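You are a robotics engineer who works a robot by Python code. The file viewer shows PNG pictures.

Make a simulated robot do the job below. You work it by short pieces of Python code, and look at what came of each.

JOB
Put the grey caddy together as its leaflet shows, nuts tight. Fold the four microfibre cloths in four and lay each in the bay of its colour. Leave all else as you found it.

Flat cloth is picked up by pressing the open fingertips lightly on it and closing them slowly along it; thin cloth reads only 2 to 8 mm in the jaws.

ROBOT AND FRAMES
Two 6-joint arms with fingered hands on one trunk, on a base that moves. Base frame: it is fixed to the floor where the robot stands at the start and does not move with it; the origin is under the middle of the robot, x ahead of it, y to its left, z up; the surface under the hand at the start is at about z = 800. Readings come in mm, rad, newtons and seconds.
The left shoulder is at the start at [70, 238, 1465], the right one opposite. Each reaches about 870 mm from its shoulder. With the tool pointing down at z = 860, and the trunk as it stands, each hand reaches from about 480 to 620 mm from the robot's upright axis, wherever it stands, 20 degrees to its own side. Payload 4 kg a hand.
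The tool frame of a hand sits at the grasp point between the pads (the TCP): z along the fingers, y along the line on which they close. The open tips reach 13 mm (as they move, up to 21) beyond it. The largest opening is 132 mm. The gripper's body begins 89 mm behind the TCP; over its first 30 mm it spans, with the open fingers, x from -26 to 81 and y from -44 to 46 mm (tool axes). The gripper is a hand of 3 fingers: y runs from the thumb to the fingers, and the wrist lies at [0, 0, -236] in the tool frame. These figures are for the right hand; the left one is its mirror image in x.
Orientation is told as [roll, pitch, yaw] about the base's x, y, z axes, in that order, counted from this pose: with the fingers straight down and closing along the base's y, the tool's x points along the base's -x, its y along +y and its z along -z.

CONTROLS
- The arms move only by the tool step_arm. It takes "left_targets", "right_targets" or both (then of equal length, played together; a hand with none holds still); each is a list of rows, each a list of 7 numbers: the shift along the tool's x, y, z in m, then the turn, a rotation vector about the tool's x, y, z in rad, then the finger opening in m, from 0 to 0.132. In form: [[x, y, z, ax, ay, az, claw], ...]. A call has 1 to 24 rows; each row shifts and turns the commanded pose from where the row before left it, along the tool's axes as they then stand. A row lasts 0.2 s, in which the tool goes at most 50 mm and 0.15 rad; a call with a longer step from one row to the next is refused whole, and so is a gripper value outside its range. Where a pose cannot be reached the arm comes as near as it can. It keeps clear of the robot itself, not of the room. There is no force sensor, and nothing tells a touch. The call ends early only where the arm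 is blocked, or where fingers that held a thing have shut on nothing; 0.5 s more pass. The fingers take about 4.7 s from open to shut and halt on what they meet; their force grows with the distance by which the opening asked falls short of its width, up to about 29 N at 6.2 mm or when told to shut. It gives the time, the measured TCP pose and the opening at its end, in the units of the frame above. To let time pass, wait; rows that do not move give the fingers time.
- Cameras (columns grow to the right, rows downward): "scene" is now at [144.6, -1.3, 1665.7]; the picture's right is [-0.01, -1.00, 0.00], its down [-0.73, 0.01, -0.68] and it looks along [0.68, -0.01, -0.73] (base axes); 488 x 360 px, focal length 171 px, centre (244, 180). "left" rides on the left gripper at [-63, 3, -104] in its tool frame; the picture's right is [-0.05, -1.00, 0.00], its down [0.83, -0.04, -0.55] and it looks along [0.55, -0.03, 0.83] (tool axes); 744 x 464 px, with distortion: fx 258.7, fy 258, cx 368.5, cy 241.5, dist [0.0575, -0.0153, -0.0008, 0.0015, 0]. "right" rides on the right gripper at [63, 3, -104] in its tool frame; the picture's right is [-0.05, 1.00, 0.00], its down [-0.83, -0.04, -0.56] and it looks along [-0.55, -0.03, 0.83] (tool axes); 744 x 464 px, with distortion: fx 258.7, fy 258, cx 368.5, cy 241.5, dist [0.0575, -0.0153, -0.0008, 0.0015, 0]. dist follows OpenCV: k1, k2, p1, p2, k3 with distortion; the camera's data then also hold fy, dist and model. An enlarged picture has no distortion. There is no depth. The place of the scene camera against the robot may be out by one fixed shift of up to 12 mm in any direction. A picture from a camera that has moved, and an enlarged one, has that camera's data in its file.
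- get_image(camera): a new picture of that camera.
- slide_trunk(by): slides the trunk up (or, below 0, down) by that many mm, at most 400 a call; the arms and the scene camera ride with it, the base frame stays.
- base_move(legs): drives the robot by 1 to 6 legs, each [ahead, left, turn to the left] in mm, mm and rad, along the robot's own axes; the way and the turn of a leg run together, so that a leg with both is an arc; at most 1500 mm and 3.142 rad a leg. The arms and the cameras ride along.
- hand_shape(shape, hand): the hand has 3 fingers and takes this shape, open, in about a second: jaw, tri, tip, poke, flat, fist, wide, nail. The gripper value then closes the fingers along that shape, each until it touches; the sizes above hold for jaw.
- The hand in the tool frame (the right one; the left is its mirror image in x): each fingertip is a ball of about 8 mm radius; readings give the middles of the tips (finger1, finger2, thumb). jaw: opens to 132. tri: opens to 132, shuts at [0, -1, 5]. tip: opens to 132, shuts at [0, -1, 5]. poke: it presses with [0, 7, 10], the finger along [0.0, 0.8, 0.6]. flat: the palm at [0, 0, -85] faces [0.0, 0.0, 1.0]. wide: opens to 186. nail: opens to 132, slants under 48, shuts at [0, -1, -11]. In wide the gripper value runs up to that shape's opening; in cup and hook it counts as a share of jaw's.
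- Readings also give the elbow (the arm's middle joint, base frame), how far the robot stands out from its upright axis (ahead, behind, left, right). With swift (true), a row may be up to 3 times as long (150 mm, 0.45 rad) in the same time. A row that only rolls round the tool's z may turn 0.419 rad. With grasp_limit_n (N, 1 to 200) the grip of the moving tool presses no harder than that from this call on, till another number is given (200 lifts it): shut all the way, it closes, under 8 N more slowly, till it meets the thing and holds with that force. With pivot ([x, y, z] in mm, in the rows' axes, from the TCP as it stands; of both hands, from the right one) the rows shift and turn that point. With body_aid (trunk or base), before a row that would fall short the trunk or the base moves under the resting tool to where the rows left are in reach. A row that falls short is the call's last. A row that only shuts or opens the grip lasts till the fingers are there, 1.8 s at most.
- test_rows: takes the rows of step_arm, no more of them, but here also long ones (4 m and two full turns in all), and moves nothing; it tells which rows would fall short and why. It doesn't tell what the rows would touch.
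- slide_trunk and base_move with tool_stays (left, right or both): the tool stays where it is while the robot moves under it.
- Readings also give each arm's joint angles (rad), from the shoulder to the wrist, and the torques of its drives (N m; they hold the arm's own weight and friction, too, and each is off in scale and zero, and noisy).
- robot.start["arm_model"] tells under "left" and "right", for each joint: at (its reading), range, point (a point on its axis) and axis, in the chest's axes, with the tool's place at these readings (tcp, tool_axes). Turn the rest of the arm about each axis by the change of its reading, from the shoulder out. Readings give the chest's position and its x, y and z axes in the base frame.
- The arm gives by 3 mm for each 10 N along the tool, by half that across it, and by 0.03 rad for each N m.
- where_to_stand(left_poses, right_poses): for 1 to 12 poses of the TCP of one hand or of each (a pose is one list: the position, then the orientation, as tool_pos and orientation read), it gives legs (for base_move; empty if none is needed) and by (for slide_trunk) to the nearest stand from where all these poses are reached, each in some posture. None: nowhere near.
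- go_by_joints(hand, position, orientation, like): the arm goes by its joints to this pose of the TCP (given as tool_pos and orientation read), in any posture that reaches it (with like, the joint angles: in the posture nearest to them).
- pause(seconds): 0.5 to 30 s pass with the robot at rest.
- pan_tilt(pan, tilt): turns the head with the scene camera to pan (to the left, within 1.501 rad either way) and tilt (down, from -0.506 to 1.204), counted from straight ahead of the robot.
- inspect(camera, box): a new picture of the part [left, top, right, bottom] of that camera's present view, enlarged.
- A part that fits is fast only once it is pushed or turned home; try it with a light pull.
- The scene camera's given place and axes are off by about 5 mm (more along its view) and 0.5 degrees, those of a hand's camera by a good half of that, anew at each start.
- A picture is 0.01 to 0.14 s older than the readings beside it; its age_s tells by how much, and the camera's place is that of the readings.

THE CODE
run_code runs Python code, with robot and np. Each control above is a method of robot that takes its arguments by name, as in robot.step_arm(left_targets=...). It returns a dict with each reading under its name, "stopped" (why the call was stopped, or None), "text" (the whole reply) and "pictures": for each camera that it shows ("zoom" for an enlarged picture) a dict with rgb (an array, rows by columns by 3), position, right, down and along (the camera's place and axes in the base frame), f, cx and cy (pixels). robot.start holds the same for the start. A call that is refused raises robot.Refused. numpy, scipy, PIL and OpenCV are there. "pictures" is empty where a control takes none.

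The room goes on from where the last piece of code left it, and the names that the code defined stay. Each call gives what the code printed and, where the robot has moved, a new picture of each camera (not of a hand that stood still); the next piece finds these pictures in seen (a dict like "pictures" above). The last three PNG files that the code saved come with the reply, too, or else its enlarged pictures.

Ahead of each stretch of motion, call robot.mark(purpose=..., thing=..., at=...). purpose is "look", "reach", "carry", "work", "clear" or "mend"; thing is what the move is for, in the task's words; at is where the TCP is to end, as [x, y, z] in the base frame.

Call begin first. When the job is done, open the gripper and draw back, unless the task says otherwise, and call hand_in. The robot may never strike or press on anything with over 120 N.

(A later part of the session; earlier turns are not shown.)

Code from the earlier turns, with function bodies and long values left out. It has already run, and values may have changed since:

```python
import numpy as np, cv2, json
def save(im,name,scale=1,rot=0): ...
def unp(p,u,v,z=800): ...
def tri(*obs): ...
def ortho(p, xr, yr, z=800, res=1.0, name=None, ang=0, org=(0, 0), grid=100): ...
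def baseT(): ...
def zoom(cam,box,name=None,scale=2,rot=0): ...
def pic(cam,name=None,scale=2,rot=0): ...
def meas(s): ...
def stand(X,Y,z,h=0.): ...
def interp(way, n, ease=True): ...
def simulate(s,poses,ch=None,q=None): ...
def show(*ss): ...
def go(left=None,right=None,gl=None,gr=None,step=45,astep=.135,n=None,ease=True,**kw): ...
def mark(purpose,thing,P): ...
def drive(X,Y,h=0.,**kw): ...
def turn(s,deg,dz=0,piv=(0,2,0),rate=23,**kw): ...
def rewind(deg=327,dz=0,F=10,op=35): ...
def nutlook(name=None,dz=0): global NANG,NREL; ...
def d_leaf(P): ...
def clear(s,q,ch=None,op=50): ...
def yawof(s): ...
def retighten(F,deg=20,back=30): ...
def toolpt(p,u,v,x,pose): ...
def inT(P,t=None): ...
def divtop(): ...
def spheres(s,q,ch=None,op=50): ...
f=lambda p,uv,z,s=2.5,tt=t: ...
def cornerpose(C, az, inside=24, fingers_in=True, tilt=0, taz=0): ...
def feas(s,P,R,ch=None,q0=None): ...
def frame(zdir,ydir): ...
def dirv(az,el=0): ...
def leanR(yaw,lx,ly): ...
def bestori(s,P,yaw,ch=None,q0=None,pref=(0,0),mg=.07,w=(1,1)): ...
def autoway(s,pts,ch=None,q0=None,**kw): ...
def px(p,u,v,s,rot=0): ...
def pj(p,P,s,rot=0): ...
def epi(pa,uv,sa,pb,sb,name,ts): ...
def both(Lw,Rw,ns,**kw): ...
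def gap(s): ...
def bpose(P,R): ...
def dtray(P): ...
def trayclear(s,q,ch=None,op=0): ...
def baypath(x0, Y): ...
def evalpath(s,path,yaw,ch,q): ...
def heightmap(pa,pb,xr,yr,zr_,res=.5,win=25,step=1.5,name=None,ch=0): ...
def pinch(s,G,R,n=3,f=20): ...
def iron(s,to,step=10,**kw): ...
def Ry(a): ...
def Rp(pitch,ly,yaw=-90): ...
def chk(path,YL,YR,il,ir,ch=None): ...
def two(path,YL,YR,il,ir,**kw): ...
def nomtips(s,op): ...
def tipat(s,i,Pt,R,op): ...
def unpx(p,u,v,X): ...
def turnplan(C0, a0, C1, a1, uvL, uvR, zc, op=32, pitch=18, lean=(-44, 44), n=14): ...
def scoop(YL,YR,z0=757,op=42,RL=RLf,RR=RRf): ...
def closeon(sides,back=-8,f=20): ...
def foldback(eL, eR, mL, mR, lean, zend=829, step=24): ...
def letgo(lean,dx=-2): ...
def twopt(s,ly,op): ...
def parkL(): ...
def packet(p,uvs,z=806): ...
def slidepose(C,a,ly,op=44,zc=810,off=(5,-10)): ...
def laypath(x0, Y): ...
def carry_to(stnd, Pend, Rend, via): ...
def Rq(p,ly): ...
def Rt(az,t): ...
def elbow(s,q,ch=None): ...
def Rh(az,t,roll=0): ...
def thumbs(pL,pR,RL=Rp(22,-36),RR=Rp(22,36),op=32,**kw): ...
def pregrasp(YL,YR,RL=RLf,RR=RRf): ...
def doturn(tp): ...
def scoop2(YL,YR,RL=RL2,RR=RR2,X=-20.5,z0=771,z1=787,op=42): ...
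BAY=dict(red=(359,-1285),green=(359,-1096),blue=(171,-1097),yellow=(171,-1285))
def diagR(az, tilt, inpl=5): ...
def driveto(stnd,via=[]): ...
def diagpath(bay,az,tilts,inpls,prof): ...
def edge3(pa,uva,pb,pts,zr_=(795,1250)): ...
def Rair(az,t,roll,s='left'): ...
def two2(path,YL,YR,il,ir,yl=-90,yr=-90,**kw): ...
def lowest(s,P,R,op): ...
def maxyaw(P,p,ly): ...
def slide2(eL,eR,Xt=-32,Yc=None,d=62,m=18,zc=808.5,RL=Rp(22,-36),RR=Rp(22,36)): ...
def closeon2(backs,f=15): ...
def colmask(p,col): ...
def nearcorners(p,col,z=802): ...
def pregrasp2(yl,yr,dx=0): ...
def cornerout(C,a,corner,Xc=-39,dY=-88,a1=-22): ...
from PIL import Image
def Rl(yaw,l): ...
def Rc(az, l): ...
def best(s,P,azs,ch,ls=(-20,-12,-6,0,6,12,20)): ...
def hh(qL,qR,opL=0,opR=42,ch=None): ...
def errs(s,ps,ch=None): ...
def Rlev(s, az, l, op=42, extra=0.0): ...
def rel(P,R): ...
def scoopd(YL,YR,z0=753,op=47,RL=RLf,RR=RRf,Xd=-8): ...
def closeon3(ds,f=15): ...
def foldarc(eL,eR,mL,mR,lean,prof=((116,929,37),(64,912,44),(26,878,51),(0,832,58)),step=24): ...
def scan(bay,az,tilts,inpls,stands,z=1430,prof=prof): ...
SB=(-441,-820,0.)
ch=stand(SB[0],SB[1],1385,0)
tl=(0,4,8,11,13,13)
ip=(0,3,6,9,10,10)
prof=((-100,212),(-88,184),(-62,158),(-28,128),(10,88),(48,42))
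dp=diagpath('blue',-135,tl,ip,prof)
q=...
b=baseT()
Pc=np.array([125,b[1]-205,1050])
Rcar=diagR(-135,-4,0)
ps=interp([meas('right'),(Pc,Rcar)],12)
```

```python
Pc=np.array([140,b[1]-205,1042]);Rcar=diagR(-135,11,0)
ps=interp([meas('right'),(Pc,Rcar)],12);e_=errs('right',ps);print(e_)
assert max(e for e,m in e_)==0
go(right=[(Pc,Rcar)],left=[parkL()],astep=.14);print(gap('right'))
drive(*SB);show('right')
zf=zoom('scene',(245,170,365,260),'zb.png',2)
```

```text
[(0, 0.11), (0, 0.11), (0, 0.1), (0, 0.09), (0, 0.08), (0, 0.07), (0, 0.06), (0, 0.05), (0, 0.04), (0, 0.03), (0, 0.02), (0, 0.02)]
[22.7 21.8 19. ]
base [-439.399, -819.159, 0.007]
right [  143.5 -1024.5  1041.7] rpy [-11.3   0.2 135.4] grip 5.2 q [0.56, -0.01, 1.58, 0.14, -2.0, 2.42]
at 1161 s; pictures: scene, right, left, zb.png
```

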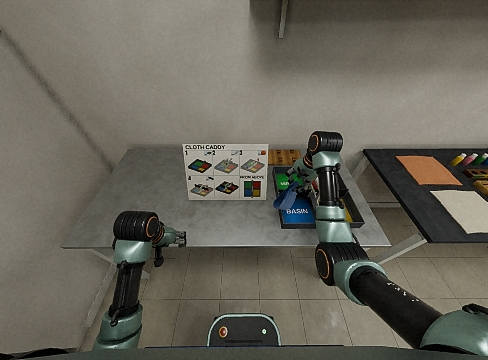

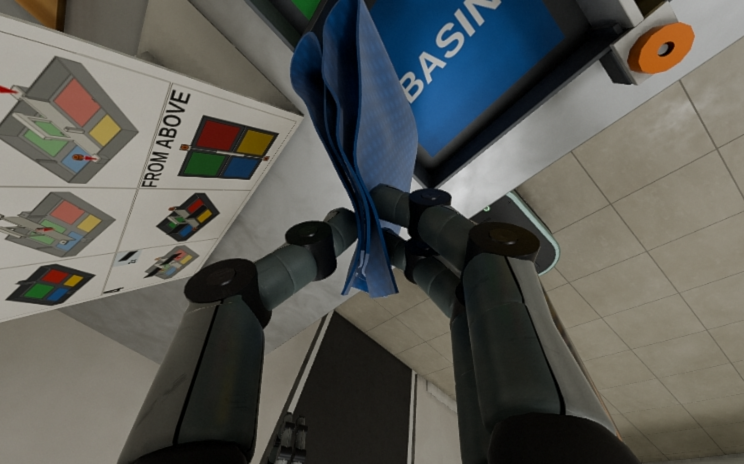

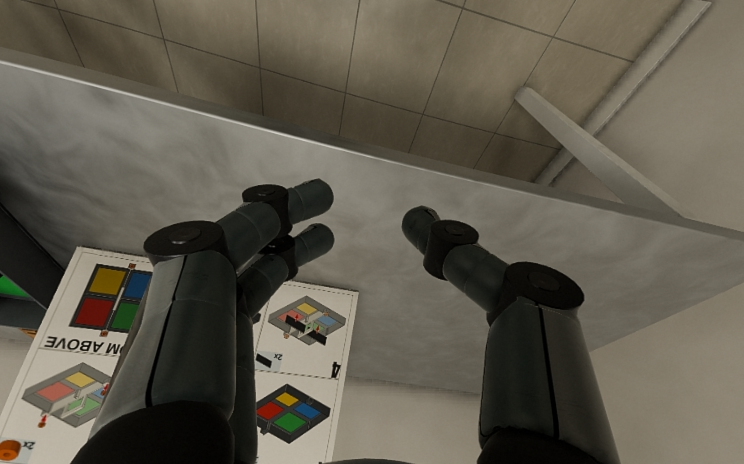

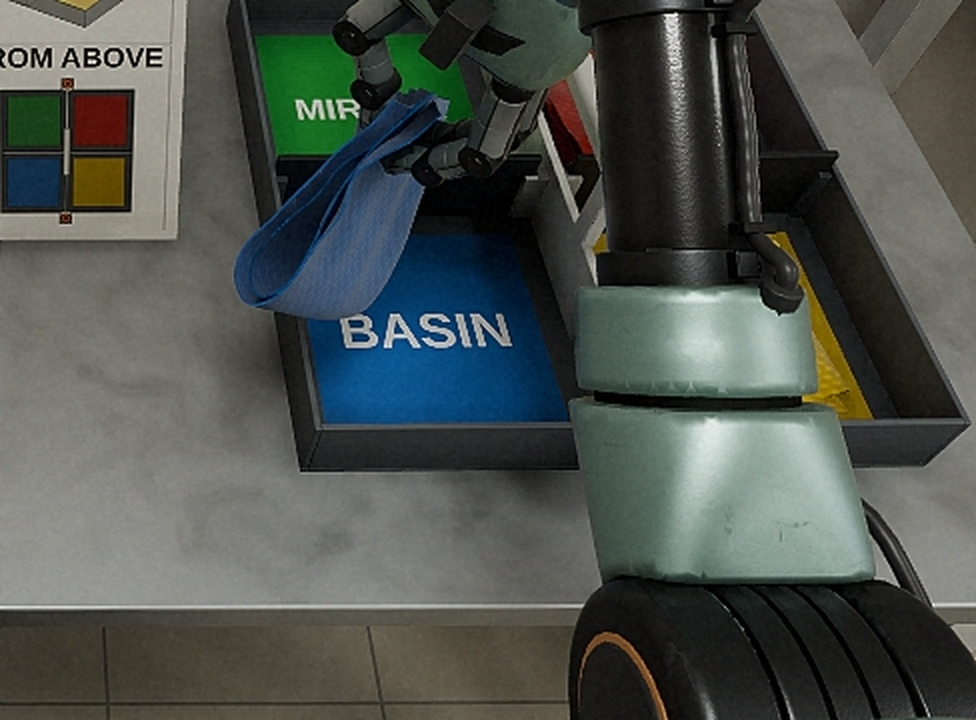

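```python
print('nearleft rim',unp(*px(zf,301,429,2),854),'nearright rim',unp(*px(zf,970,422,2),854),'divider left',unp(*px(zf,277,156,2),868))
pr=pic('right');print('nut',unp(pr,665,49,875),'corner rim',unp(pr,430,172,854))
zr=zoom('right',(250,0,470,220),'zr.png',1.5)
print(pj(zr,[meas('right')[0]+[0,0,-164]],1.5),pj(zf,[meas('right')[0]+[0,0,-164]],2))
```

```text
nearleft rim [  74.7 -995.3  854. ] nearright rim [   77.8 -1380.3   854. ] divider left [  262.8 -1005.3   868. ]
nut [   57.1 -1190.3   875. ] corner rim [   94.2 -1019.1   854. ]
[[690. 434.]] [[339. 303.]]
at 1162 s; pictures: zr.png
```

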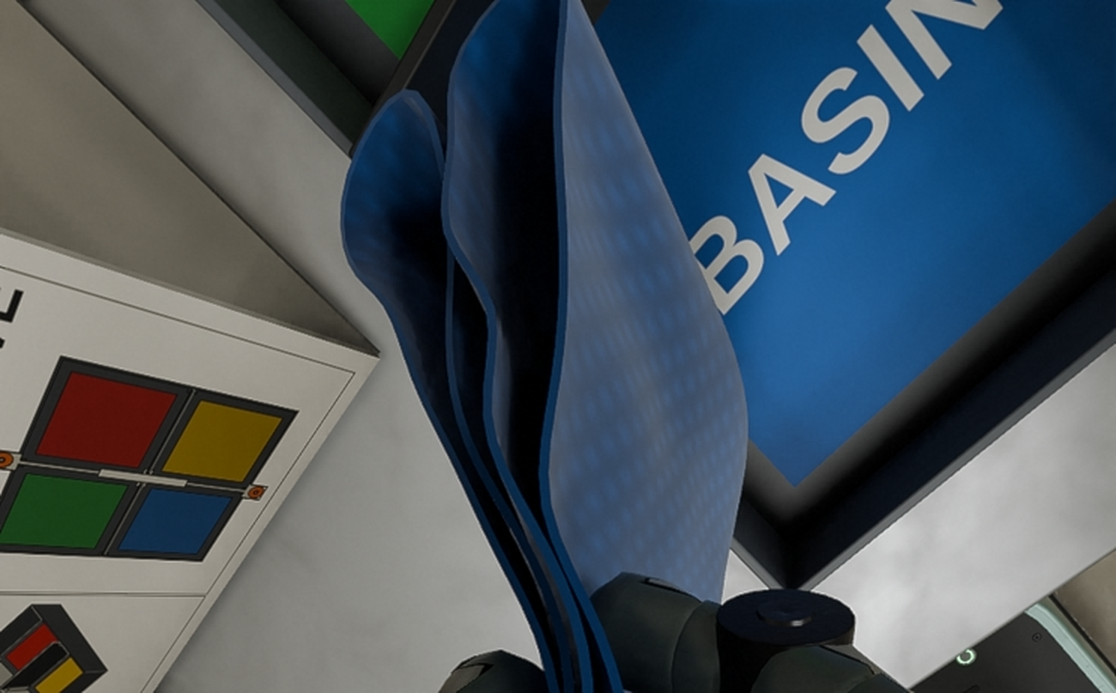

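```python
w=[(dp[0][0]+[-8,-4,14],diagR(-135,4,0))]+dp[1:]
mark('carry','blue cloth',dp[-1][0])
go(right=w[:4],step=26);print(gap('right'))
zf=zoom('scene',(260,170,340,240),'zb.png',2)
```

```text
[23.  21.3 18.9]
at 1165 s; pictures: scene, right, zb.png
```

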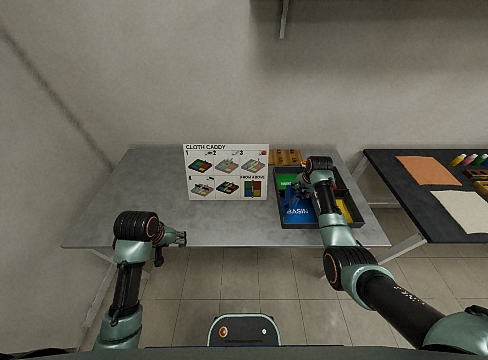

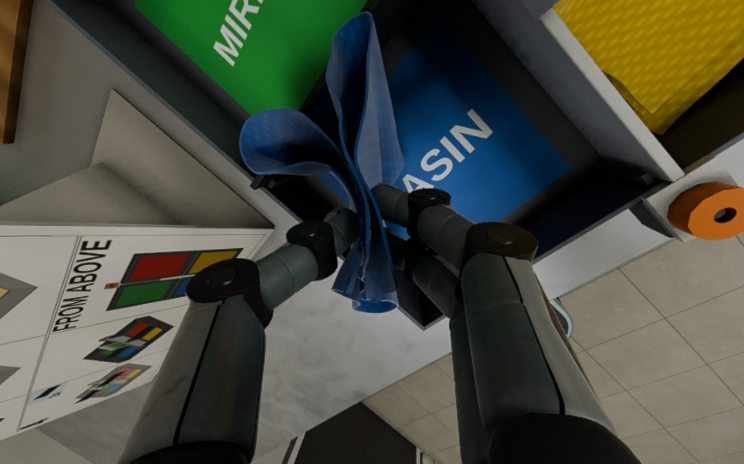

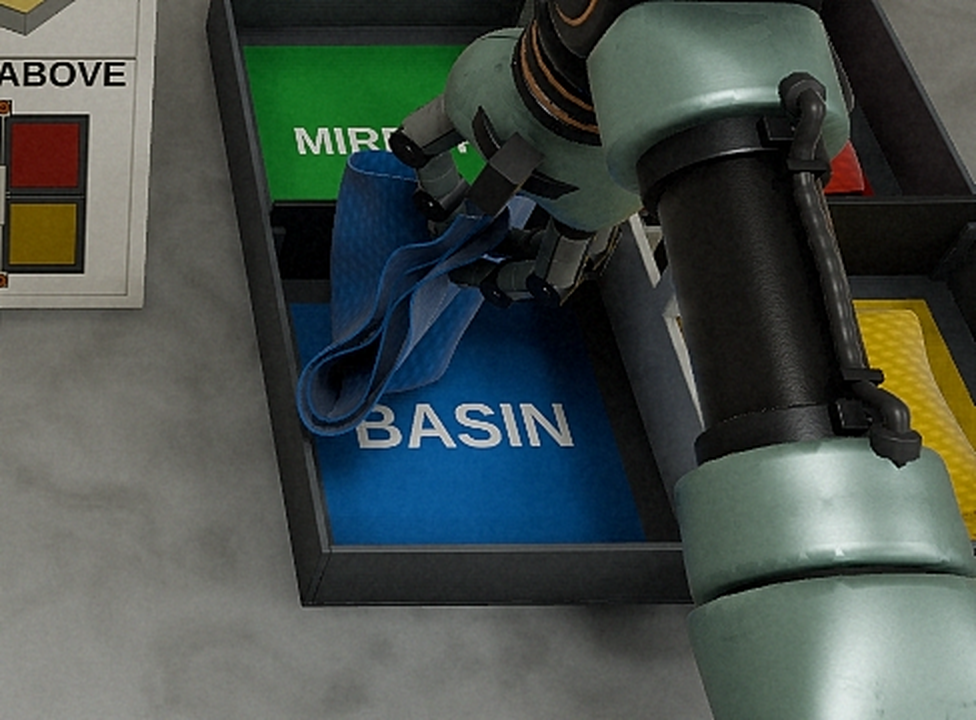

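```python
zf=zoom('scene',(280,182,312,214),'zb.png',2);zr=zoom('right',(220,0,460,330),'zr.png',2);show('right')
```

```text
right [  190.2 -1075.2   933.5] rpy [-10.8   8.8 133.5] grip 3.6 q [0.53, 0.05, 1.27, 0.07, -1.55, 2.36]
at 1165 s; pictures: zb.png, zr.png
```

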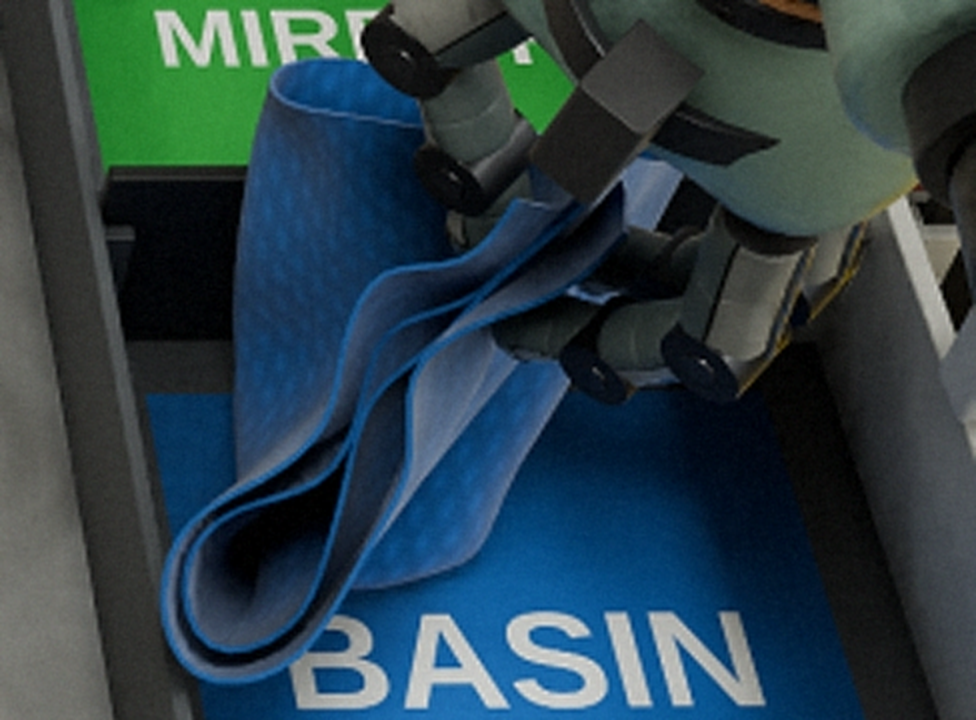

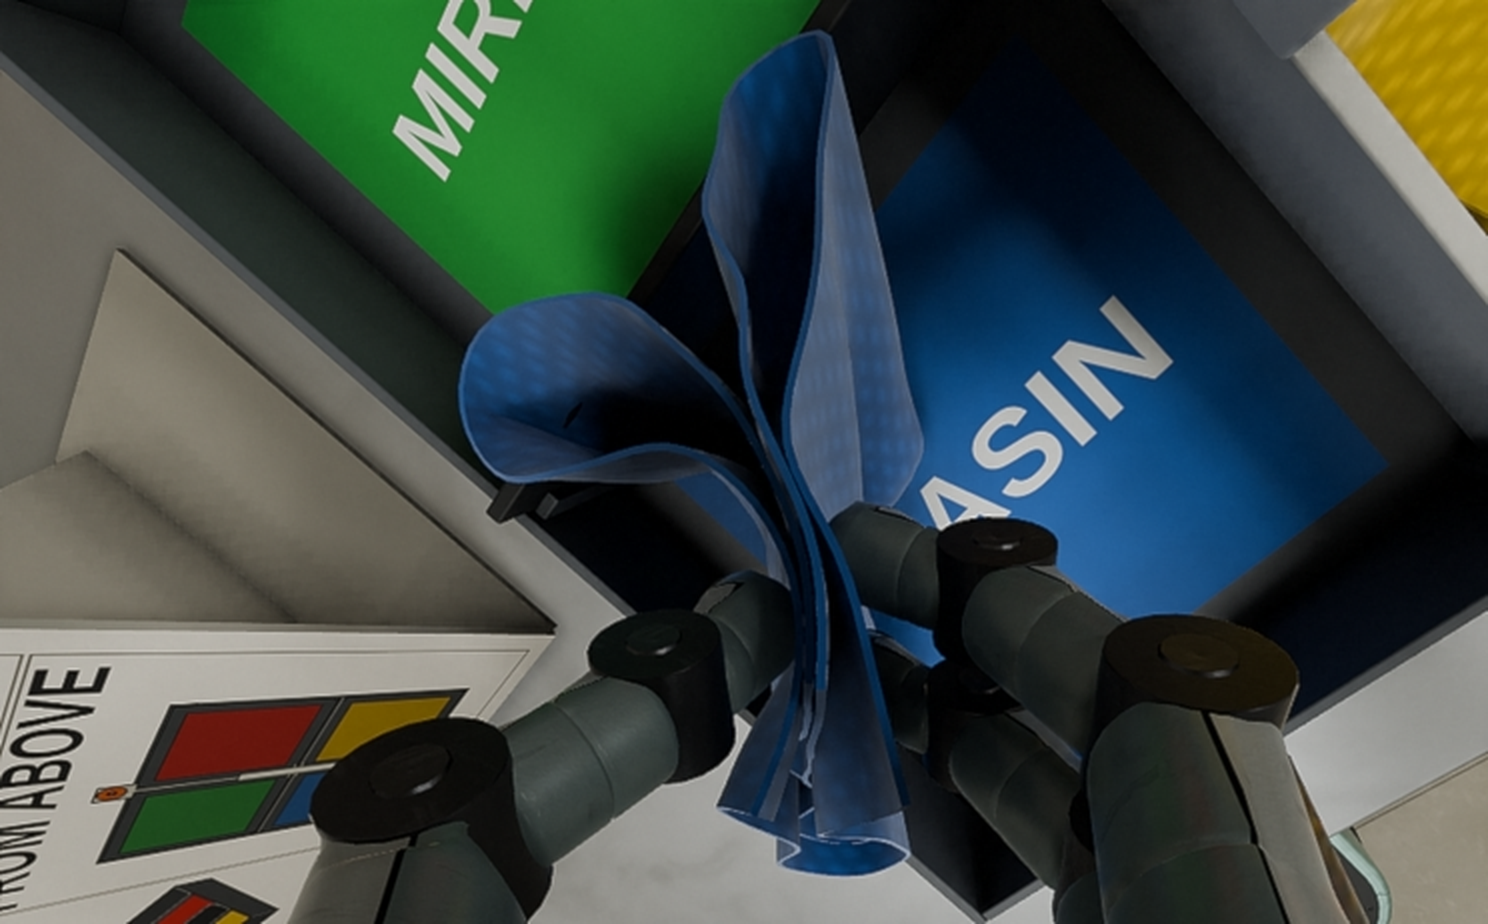

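```python
go(right=dp[4:],step=22);print(gap('right'));show('right')
zf=zoom('scene',(272,182,332,232),'zb.png',2)
```

```text
[23.  21.3 18.9]
right [  137.1 -1131.5   846.7] rpy [-13.3   9.7 132.7] grip 3.6 q [0.3, 0.19, 1.3, 0.23, -1.32, 2.32]
at 1167 s; pictures: scene, right, zb.png
```

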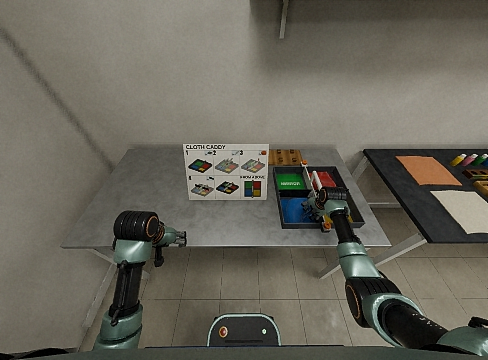

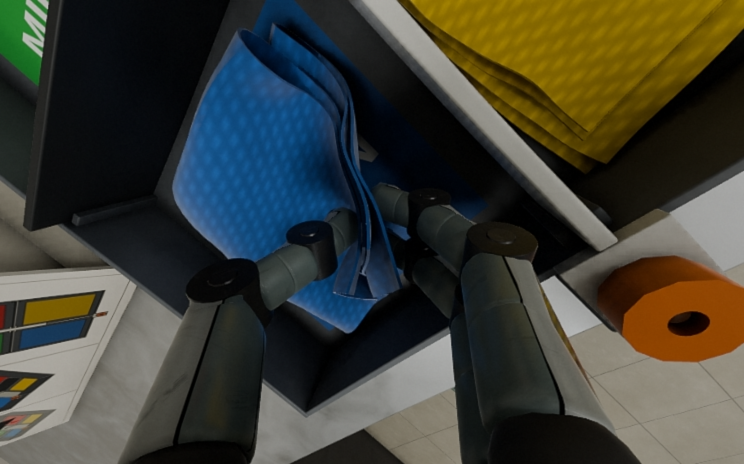

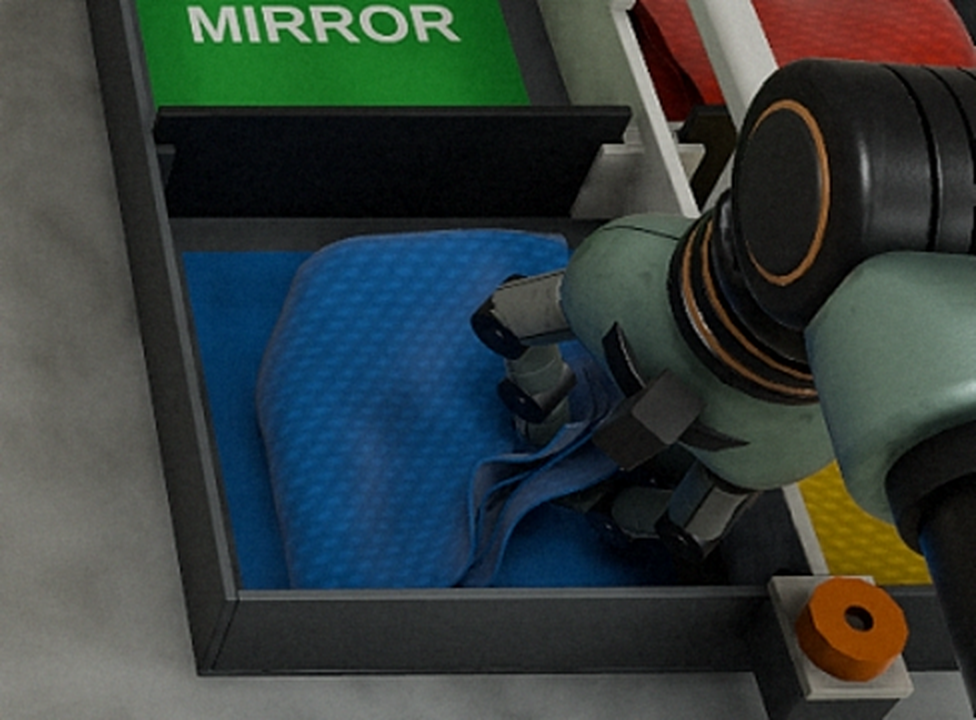

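```python
pr=pic('right');zr=zoom('right',(140,0,430,350),'zr.png',2)
zf=zoom('scene',(282,192,318,226),'zb.png',2)
a=ortho(zf,(70,280),(-1200,-990),z=812,res=.35,name='o1.png',grid=50);b_=ortho(pr,(70,280),(-1200,-990),z=812,res=.35,name='o2.png',grid=50)
Image.fromarray(np.hstack([np.array(Image.open('o1.png')),np.array(Image.open('o2.png'))])).save('o.png');save(zr['rgb'],'zr.png',2);save(zf['rgb'],'zb.png',2)
```

```text
at 1167 s; pictures: o.png, zr.png, zb.png
```

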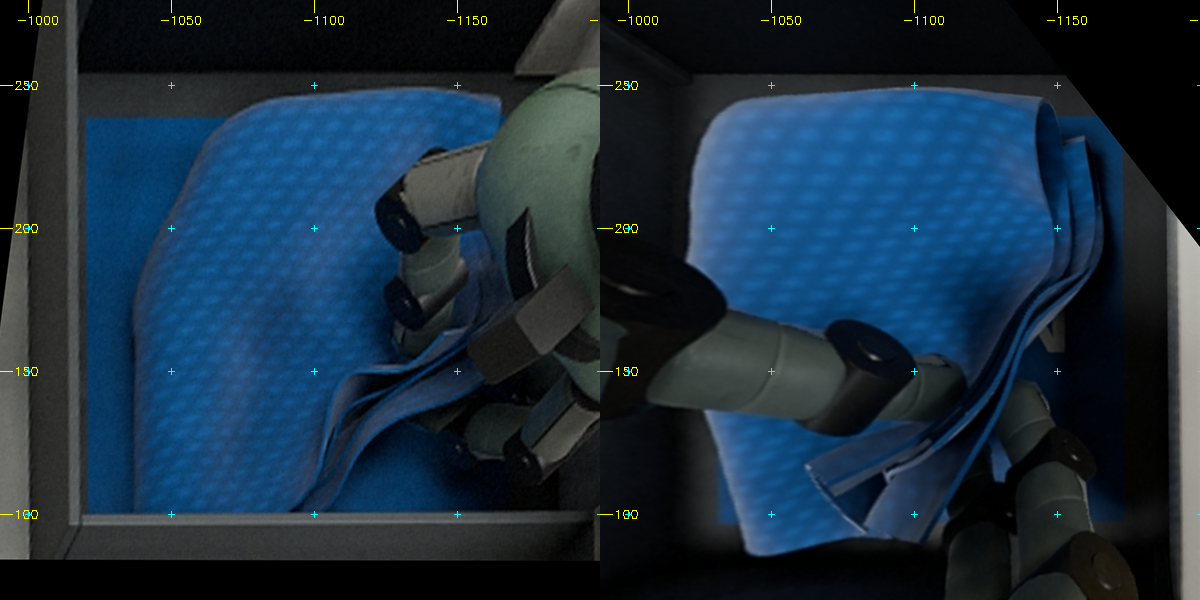

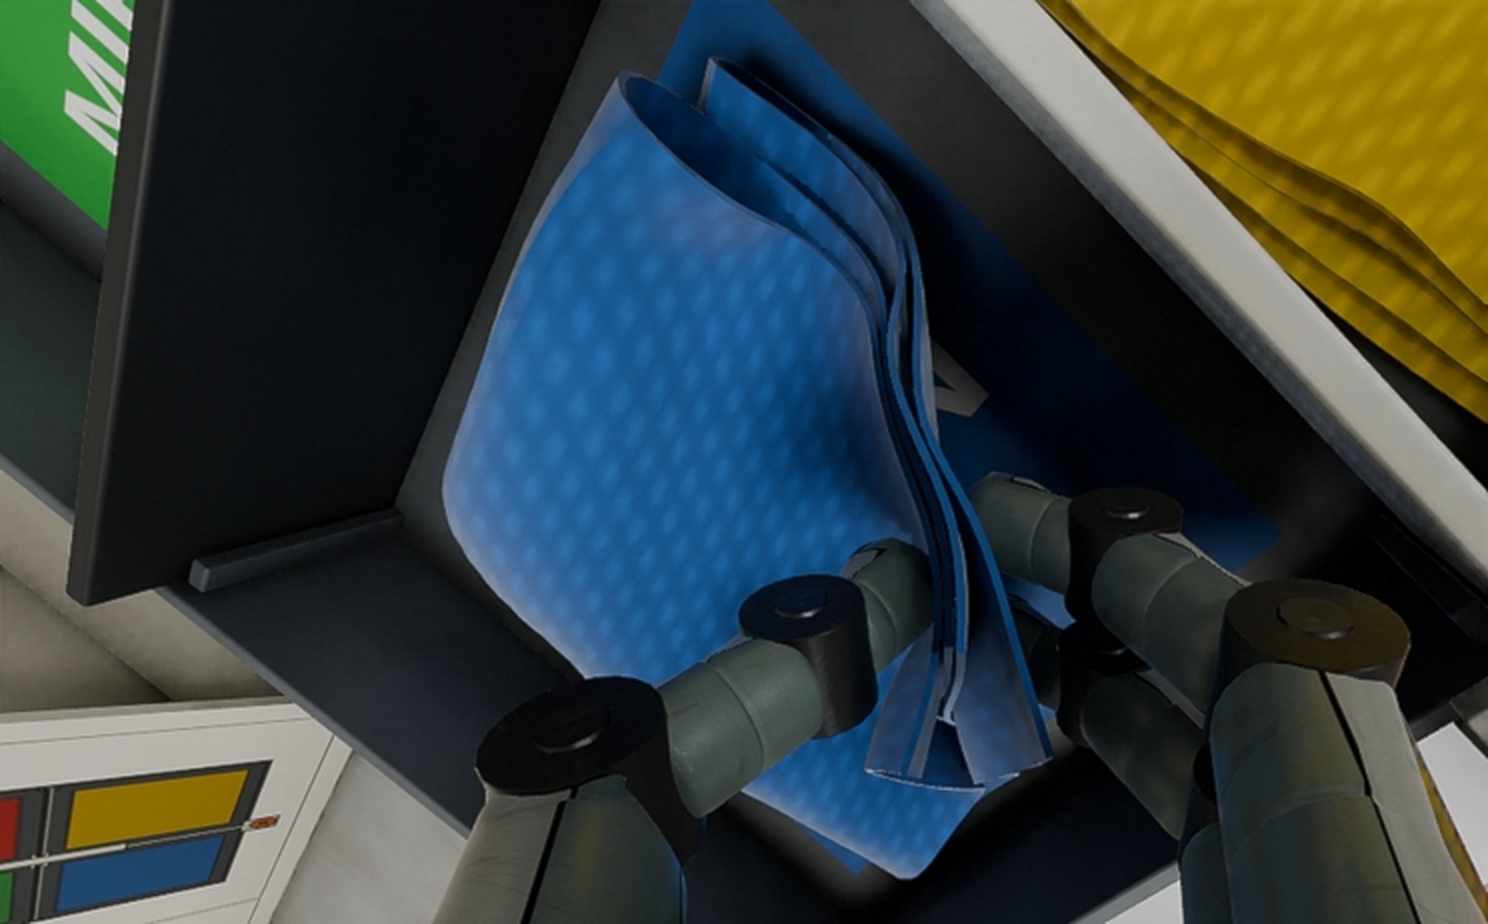

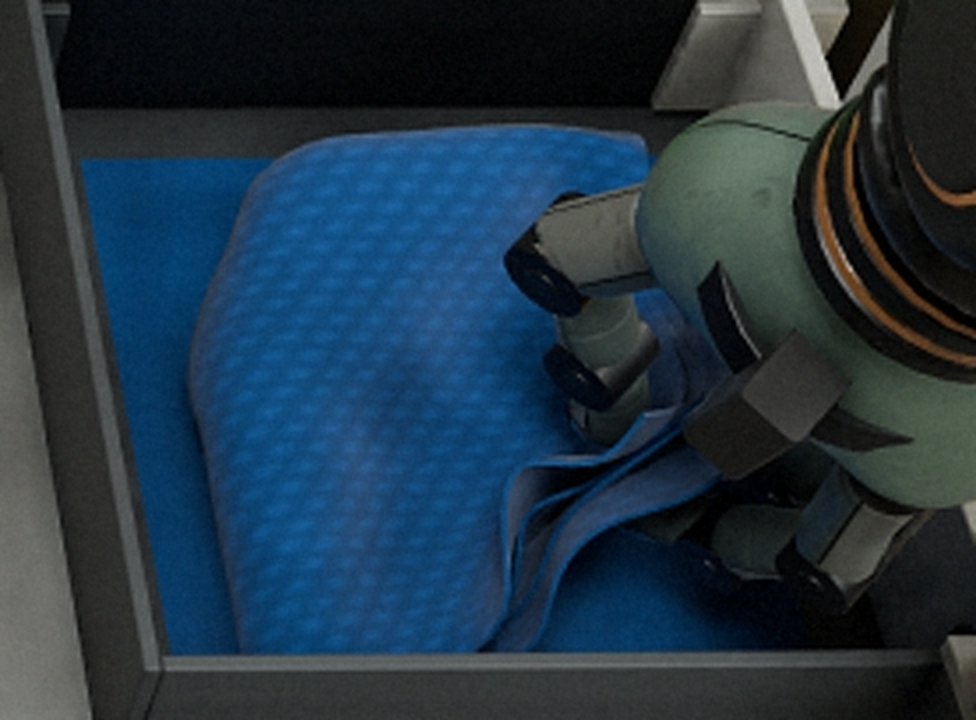

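```python
up=diagpath('blue',-135,(12,6,0),(10,6,3),((15,100),(-35,160),(-80,192)))
print(errs('right',interp([meas('right')]+up,10)))
mark('mend','blue cloth',up[-1][0]);go(right=up,step=30);print(gap('right'));show('right')
zf=zoom('scene',(276,170,326,218),'zb.png',2);zr=zoom('right',(220,0,460,330),'zr.png',1.5)
```

```text
[(0, 0.35), (0, 0.34), (0, 0.33), (0, 0.32), (0, 0.31), (0, 0.3), (0, 0.29), (0, 0.28), (0, 0.28), (0, 0.28)]
[23.  21.3 18.9]
right [  227.1 -1039.6   998.2] rpy [  0.    3.3 134.7] grip 3.6 q [0.9, -0.04, 0.86, -0.07, -1.71, 2.39]
at 1170 s; pictures: scene, right, zb.png, zr.png
```

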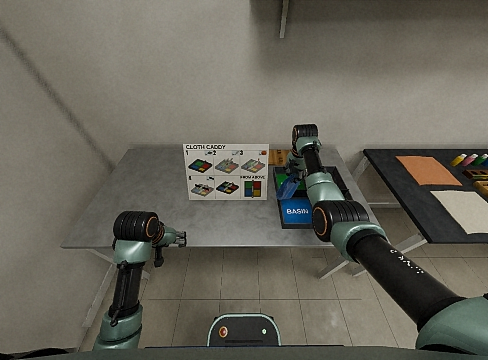

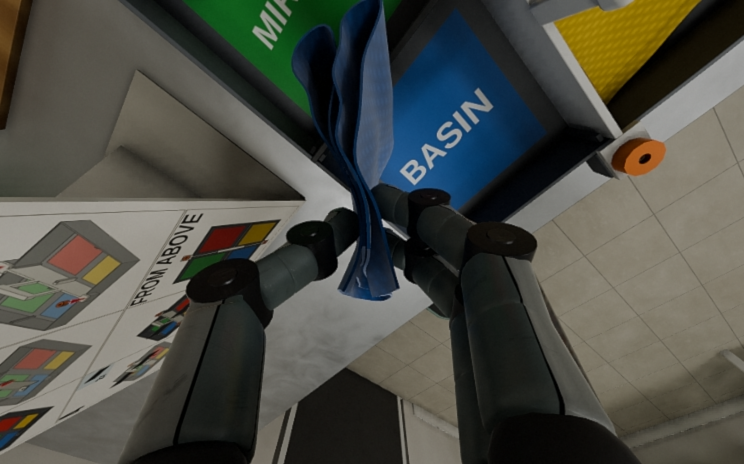

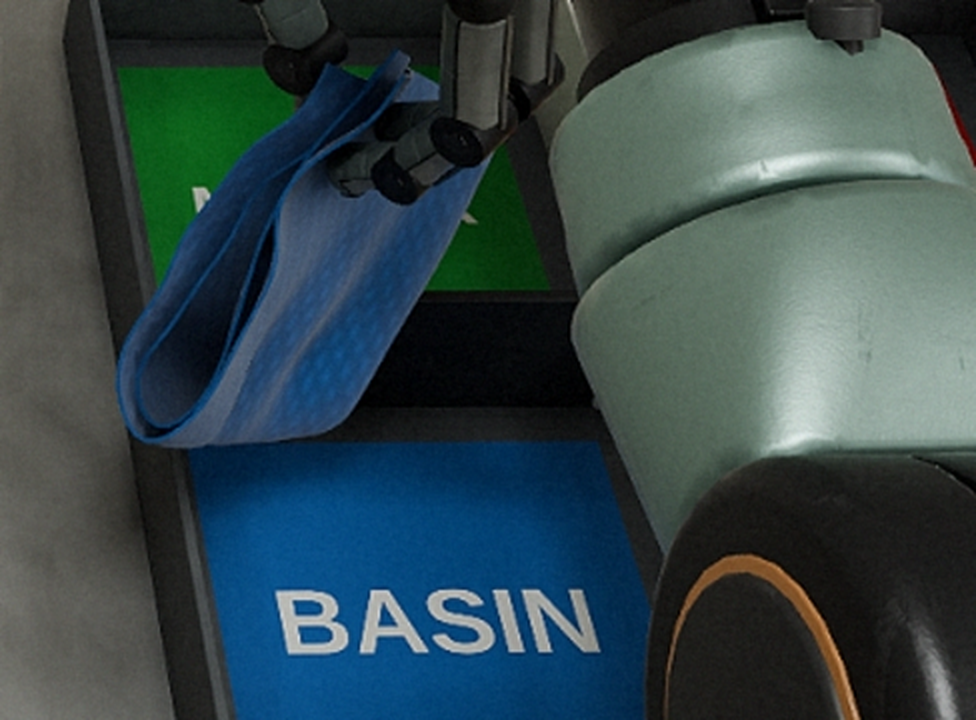

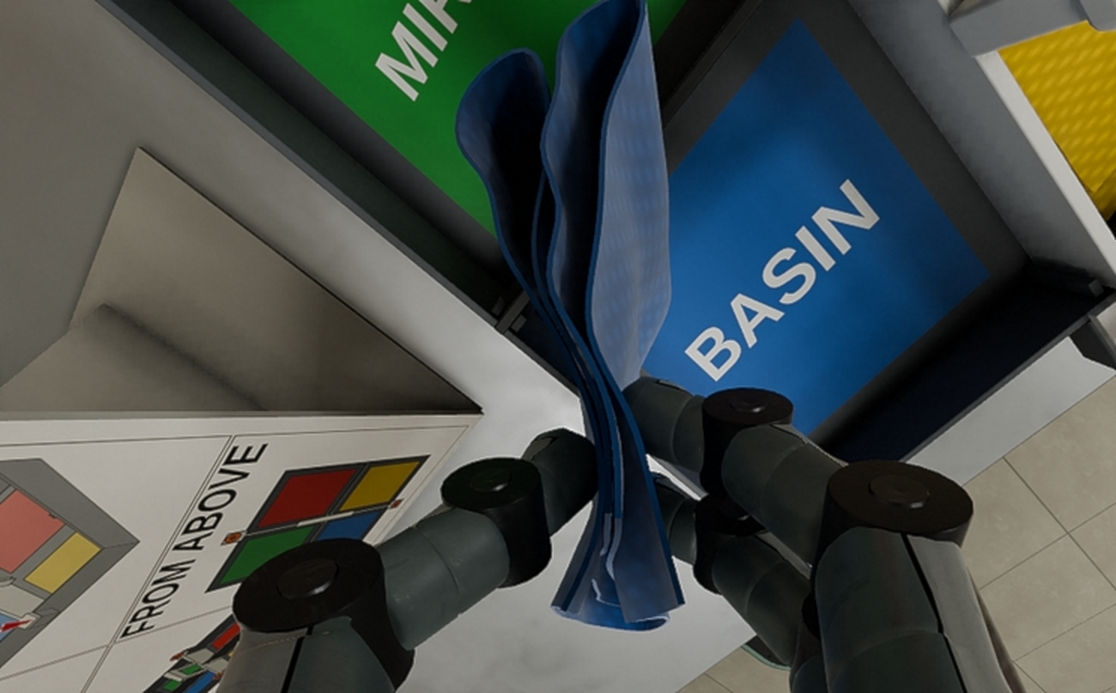

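```python
tp_=tri(px(zf,345,425,2),px(zr,668,305,1.5));print(tp_)
P=meas('right')[0];u=dirv(-135);v=dirv(-45);d=tp_[0]-P;print('along',d@u,'across',d@v,'down',d[2]);c=np.r_[BAY['blue'],805];print((tp_[0]-c)@u,(tp_[0]-c)@v)
print('left wing',edge3(zf,(135,438),zr,[(560,612),(610,628),(668,620)]))
```

```text
(array([  214.5, -1061.9,   857.9]), [1.6, 1.6])
along 24.635159811456347 across 6.856384615387185 down -140.29724702020053
-55.615826902595444 5.944602256259253
left wing (array([ 204.7, -989.8,  863.4]), 109.1)
at 1170 s; pictures: none, as the robot has not moved
```

```python
prof2=((-72,172),(-58,143),(-22,134),(6,112),(28,80),(44,44));tl2=(16,32,34,32,24,14);ip2=(3,3,4,6,9,10)
dp=diagpath('blue',-135,tl2,ip2,prof2)
ps=interp([meas('right')]+dp,16);print(errs('right',ps),[trayclear('right',q)[0] for q in simulate('right',ps)[2]])
mark('carry','blue cloth',dp[-1][0]);go(right=dp[:3],step=22);print(gap('right'));show('right')
zf=zoom('scene',(276,176,326,224),'zb.png',2);zr=zoom('right',(220,0,520,330),'zr.png',1.5)
```

```text
[(0, 0.28), (0, 0.29), (0, 0.3), (0, 0.32), (0, 0.34), (0, 0.35), (0, 0.37), (0, 0.39), (0, 0.42), (0, 0.45), (0, 0.46), (0, 0.44), (0, 0.42), (0, 0.4), (0, 0.37), (0, 0.36)] [118, 113, 107, 102, 95, 88, 80, 73, 62, 57, 58, 53, 43, 32, 23, 18]
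[23.  21.3 18.9]
right [  186.7 -1081.6   938.5] rpy [-34.2   3.1 132.9] grip 3.6 q [0.35, 0.27, 1.4, 0.65, -1.3, 2.32]
at 1172 s; pictures: scene, right, zb.png, zr.png
```

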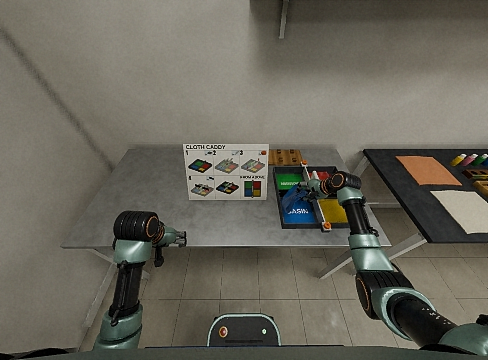

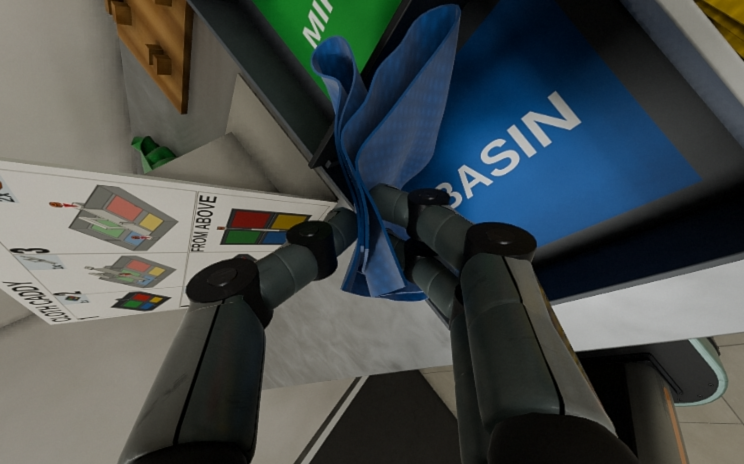

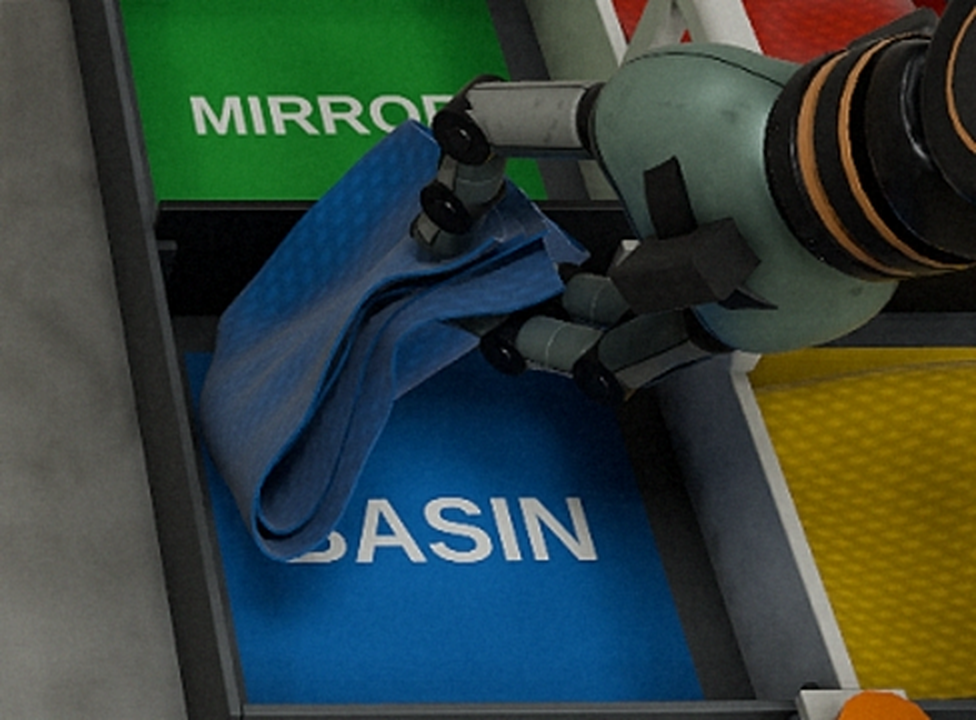

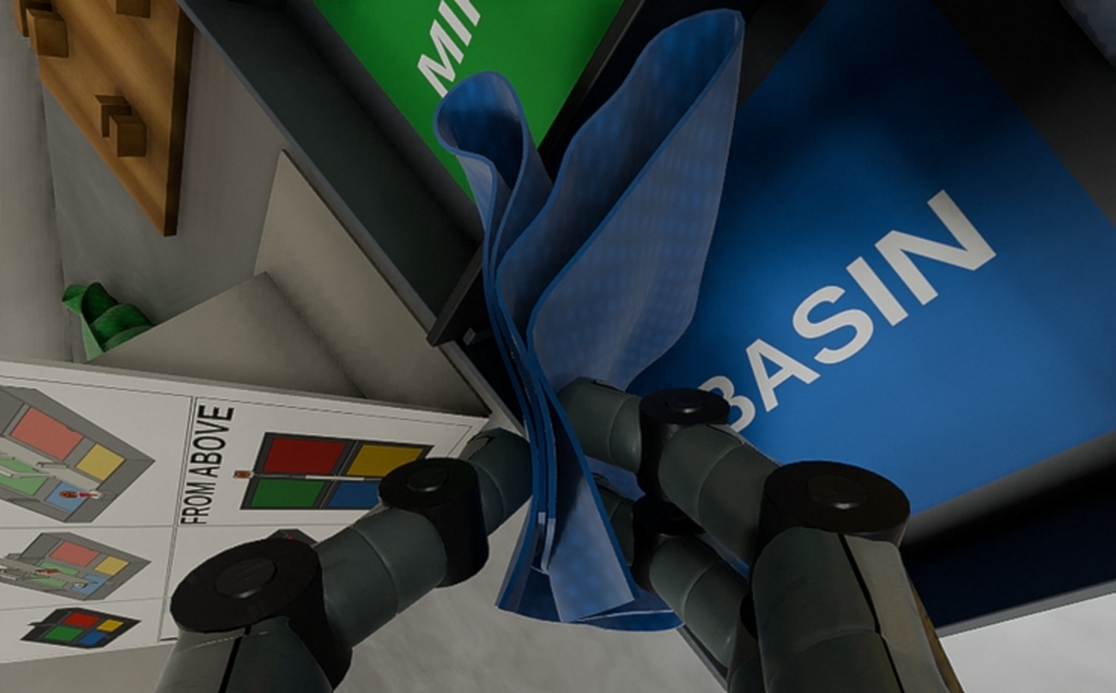

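```python
for z in(806,815,830): print(z,np.round(unp(*px(zr,690,322,1.5),z)),np.round(unp(*px(zf,203,400,2),z)),np.round(unp(*px(zf,220,325,2),z)))
```

```text
806 [  204. -1068.   806.] [  222. -1025.   806.] [  255. -1037.   806.]
815 [  203. -1072.   815.] [  216. -1023.   815.] [  249. -1034.   815.]
830 [  201. -1079.   830.] [  206. -1019.   830.] [  238. -1030.   830.]
at 1172 s; pictures: none, as the robot has not moved
```

```python
z1=zoom('scene',(280,192,304,212),'zb.png',2);z2=zoom('right',(350,80,470,200),None)
im=np.clip((z2['rgb']/255.)**.6*255,0,255).astype(np.uint8);save(im,'zr.png',2)
im=np.clip((z1['rgb']/255.)**.6*255,0,255).astype(np.uint8);save(im,'zb.png',2)
```

```text
at 1173 s; pictures: zr.png, zb.png
```

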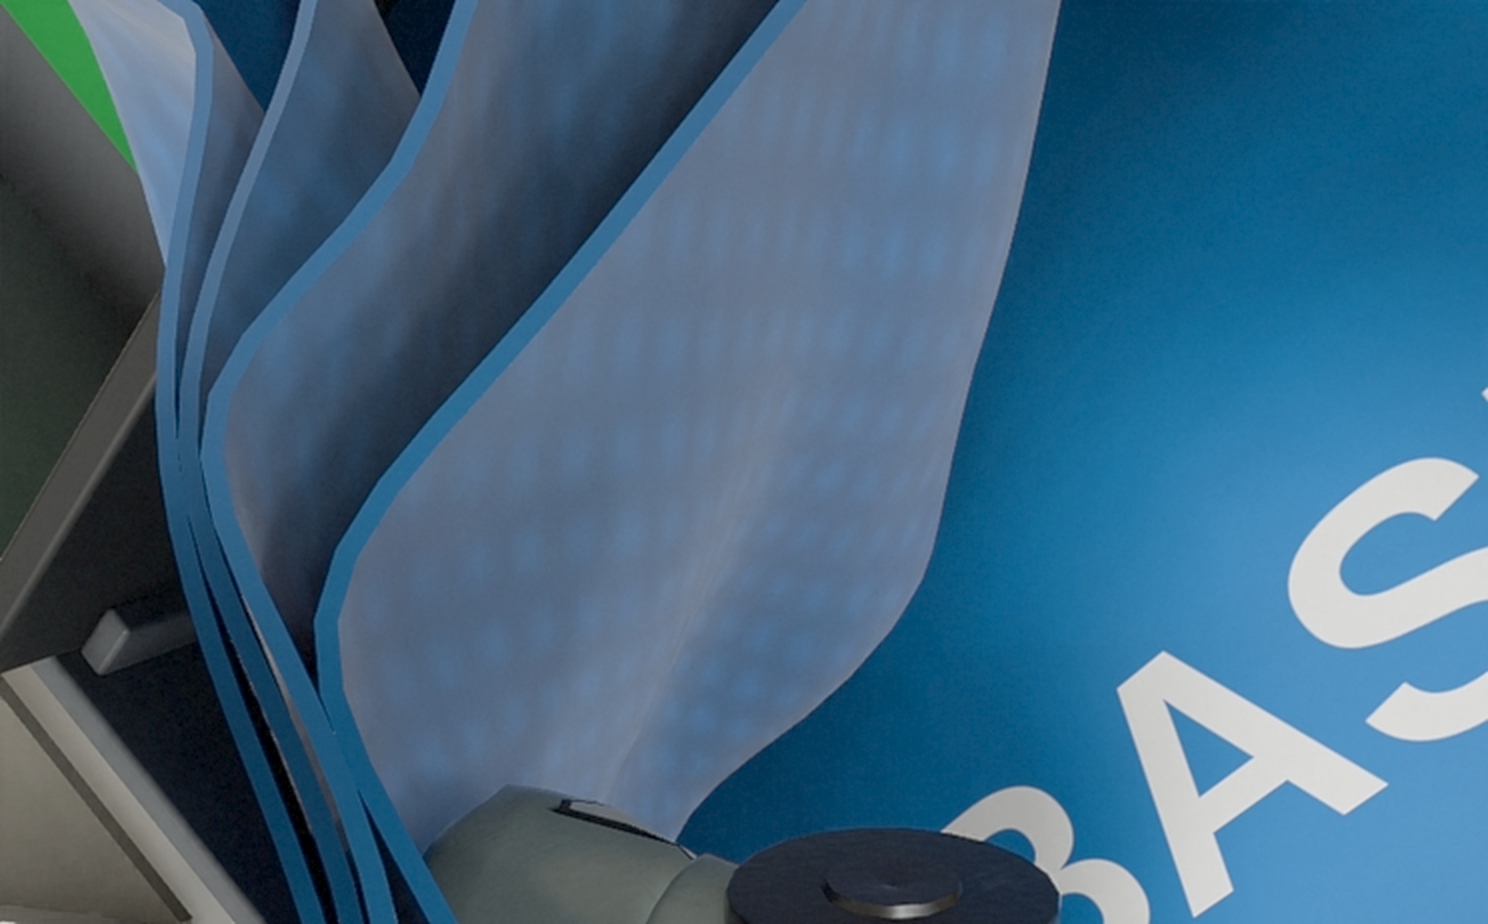

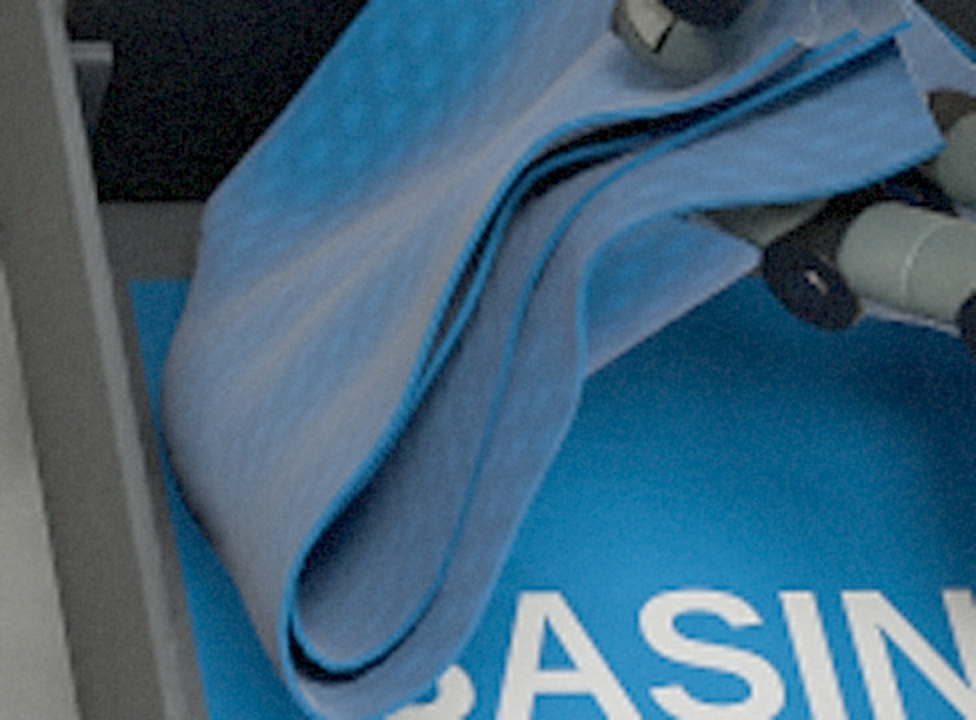

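```python
go(right=dp[3:],step=22);print(gap('right'));show('right')
zf=zoom('scene',(282,192,318,226),'zb.png',2);zr=zoom('right',(140,0,430,350),'zr.png',2)
```

```text
[23.  21.3 18.9]
right [  140.  -1128.6   848.4] rpy [-14.5  10.  132.7] grip 3.6 q [0.3, 0.19, 1.3, 0.25, -1.3, 2.32]
at 1175 s; pictures: scene, right, zb.png, zr.png
```

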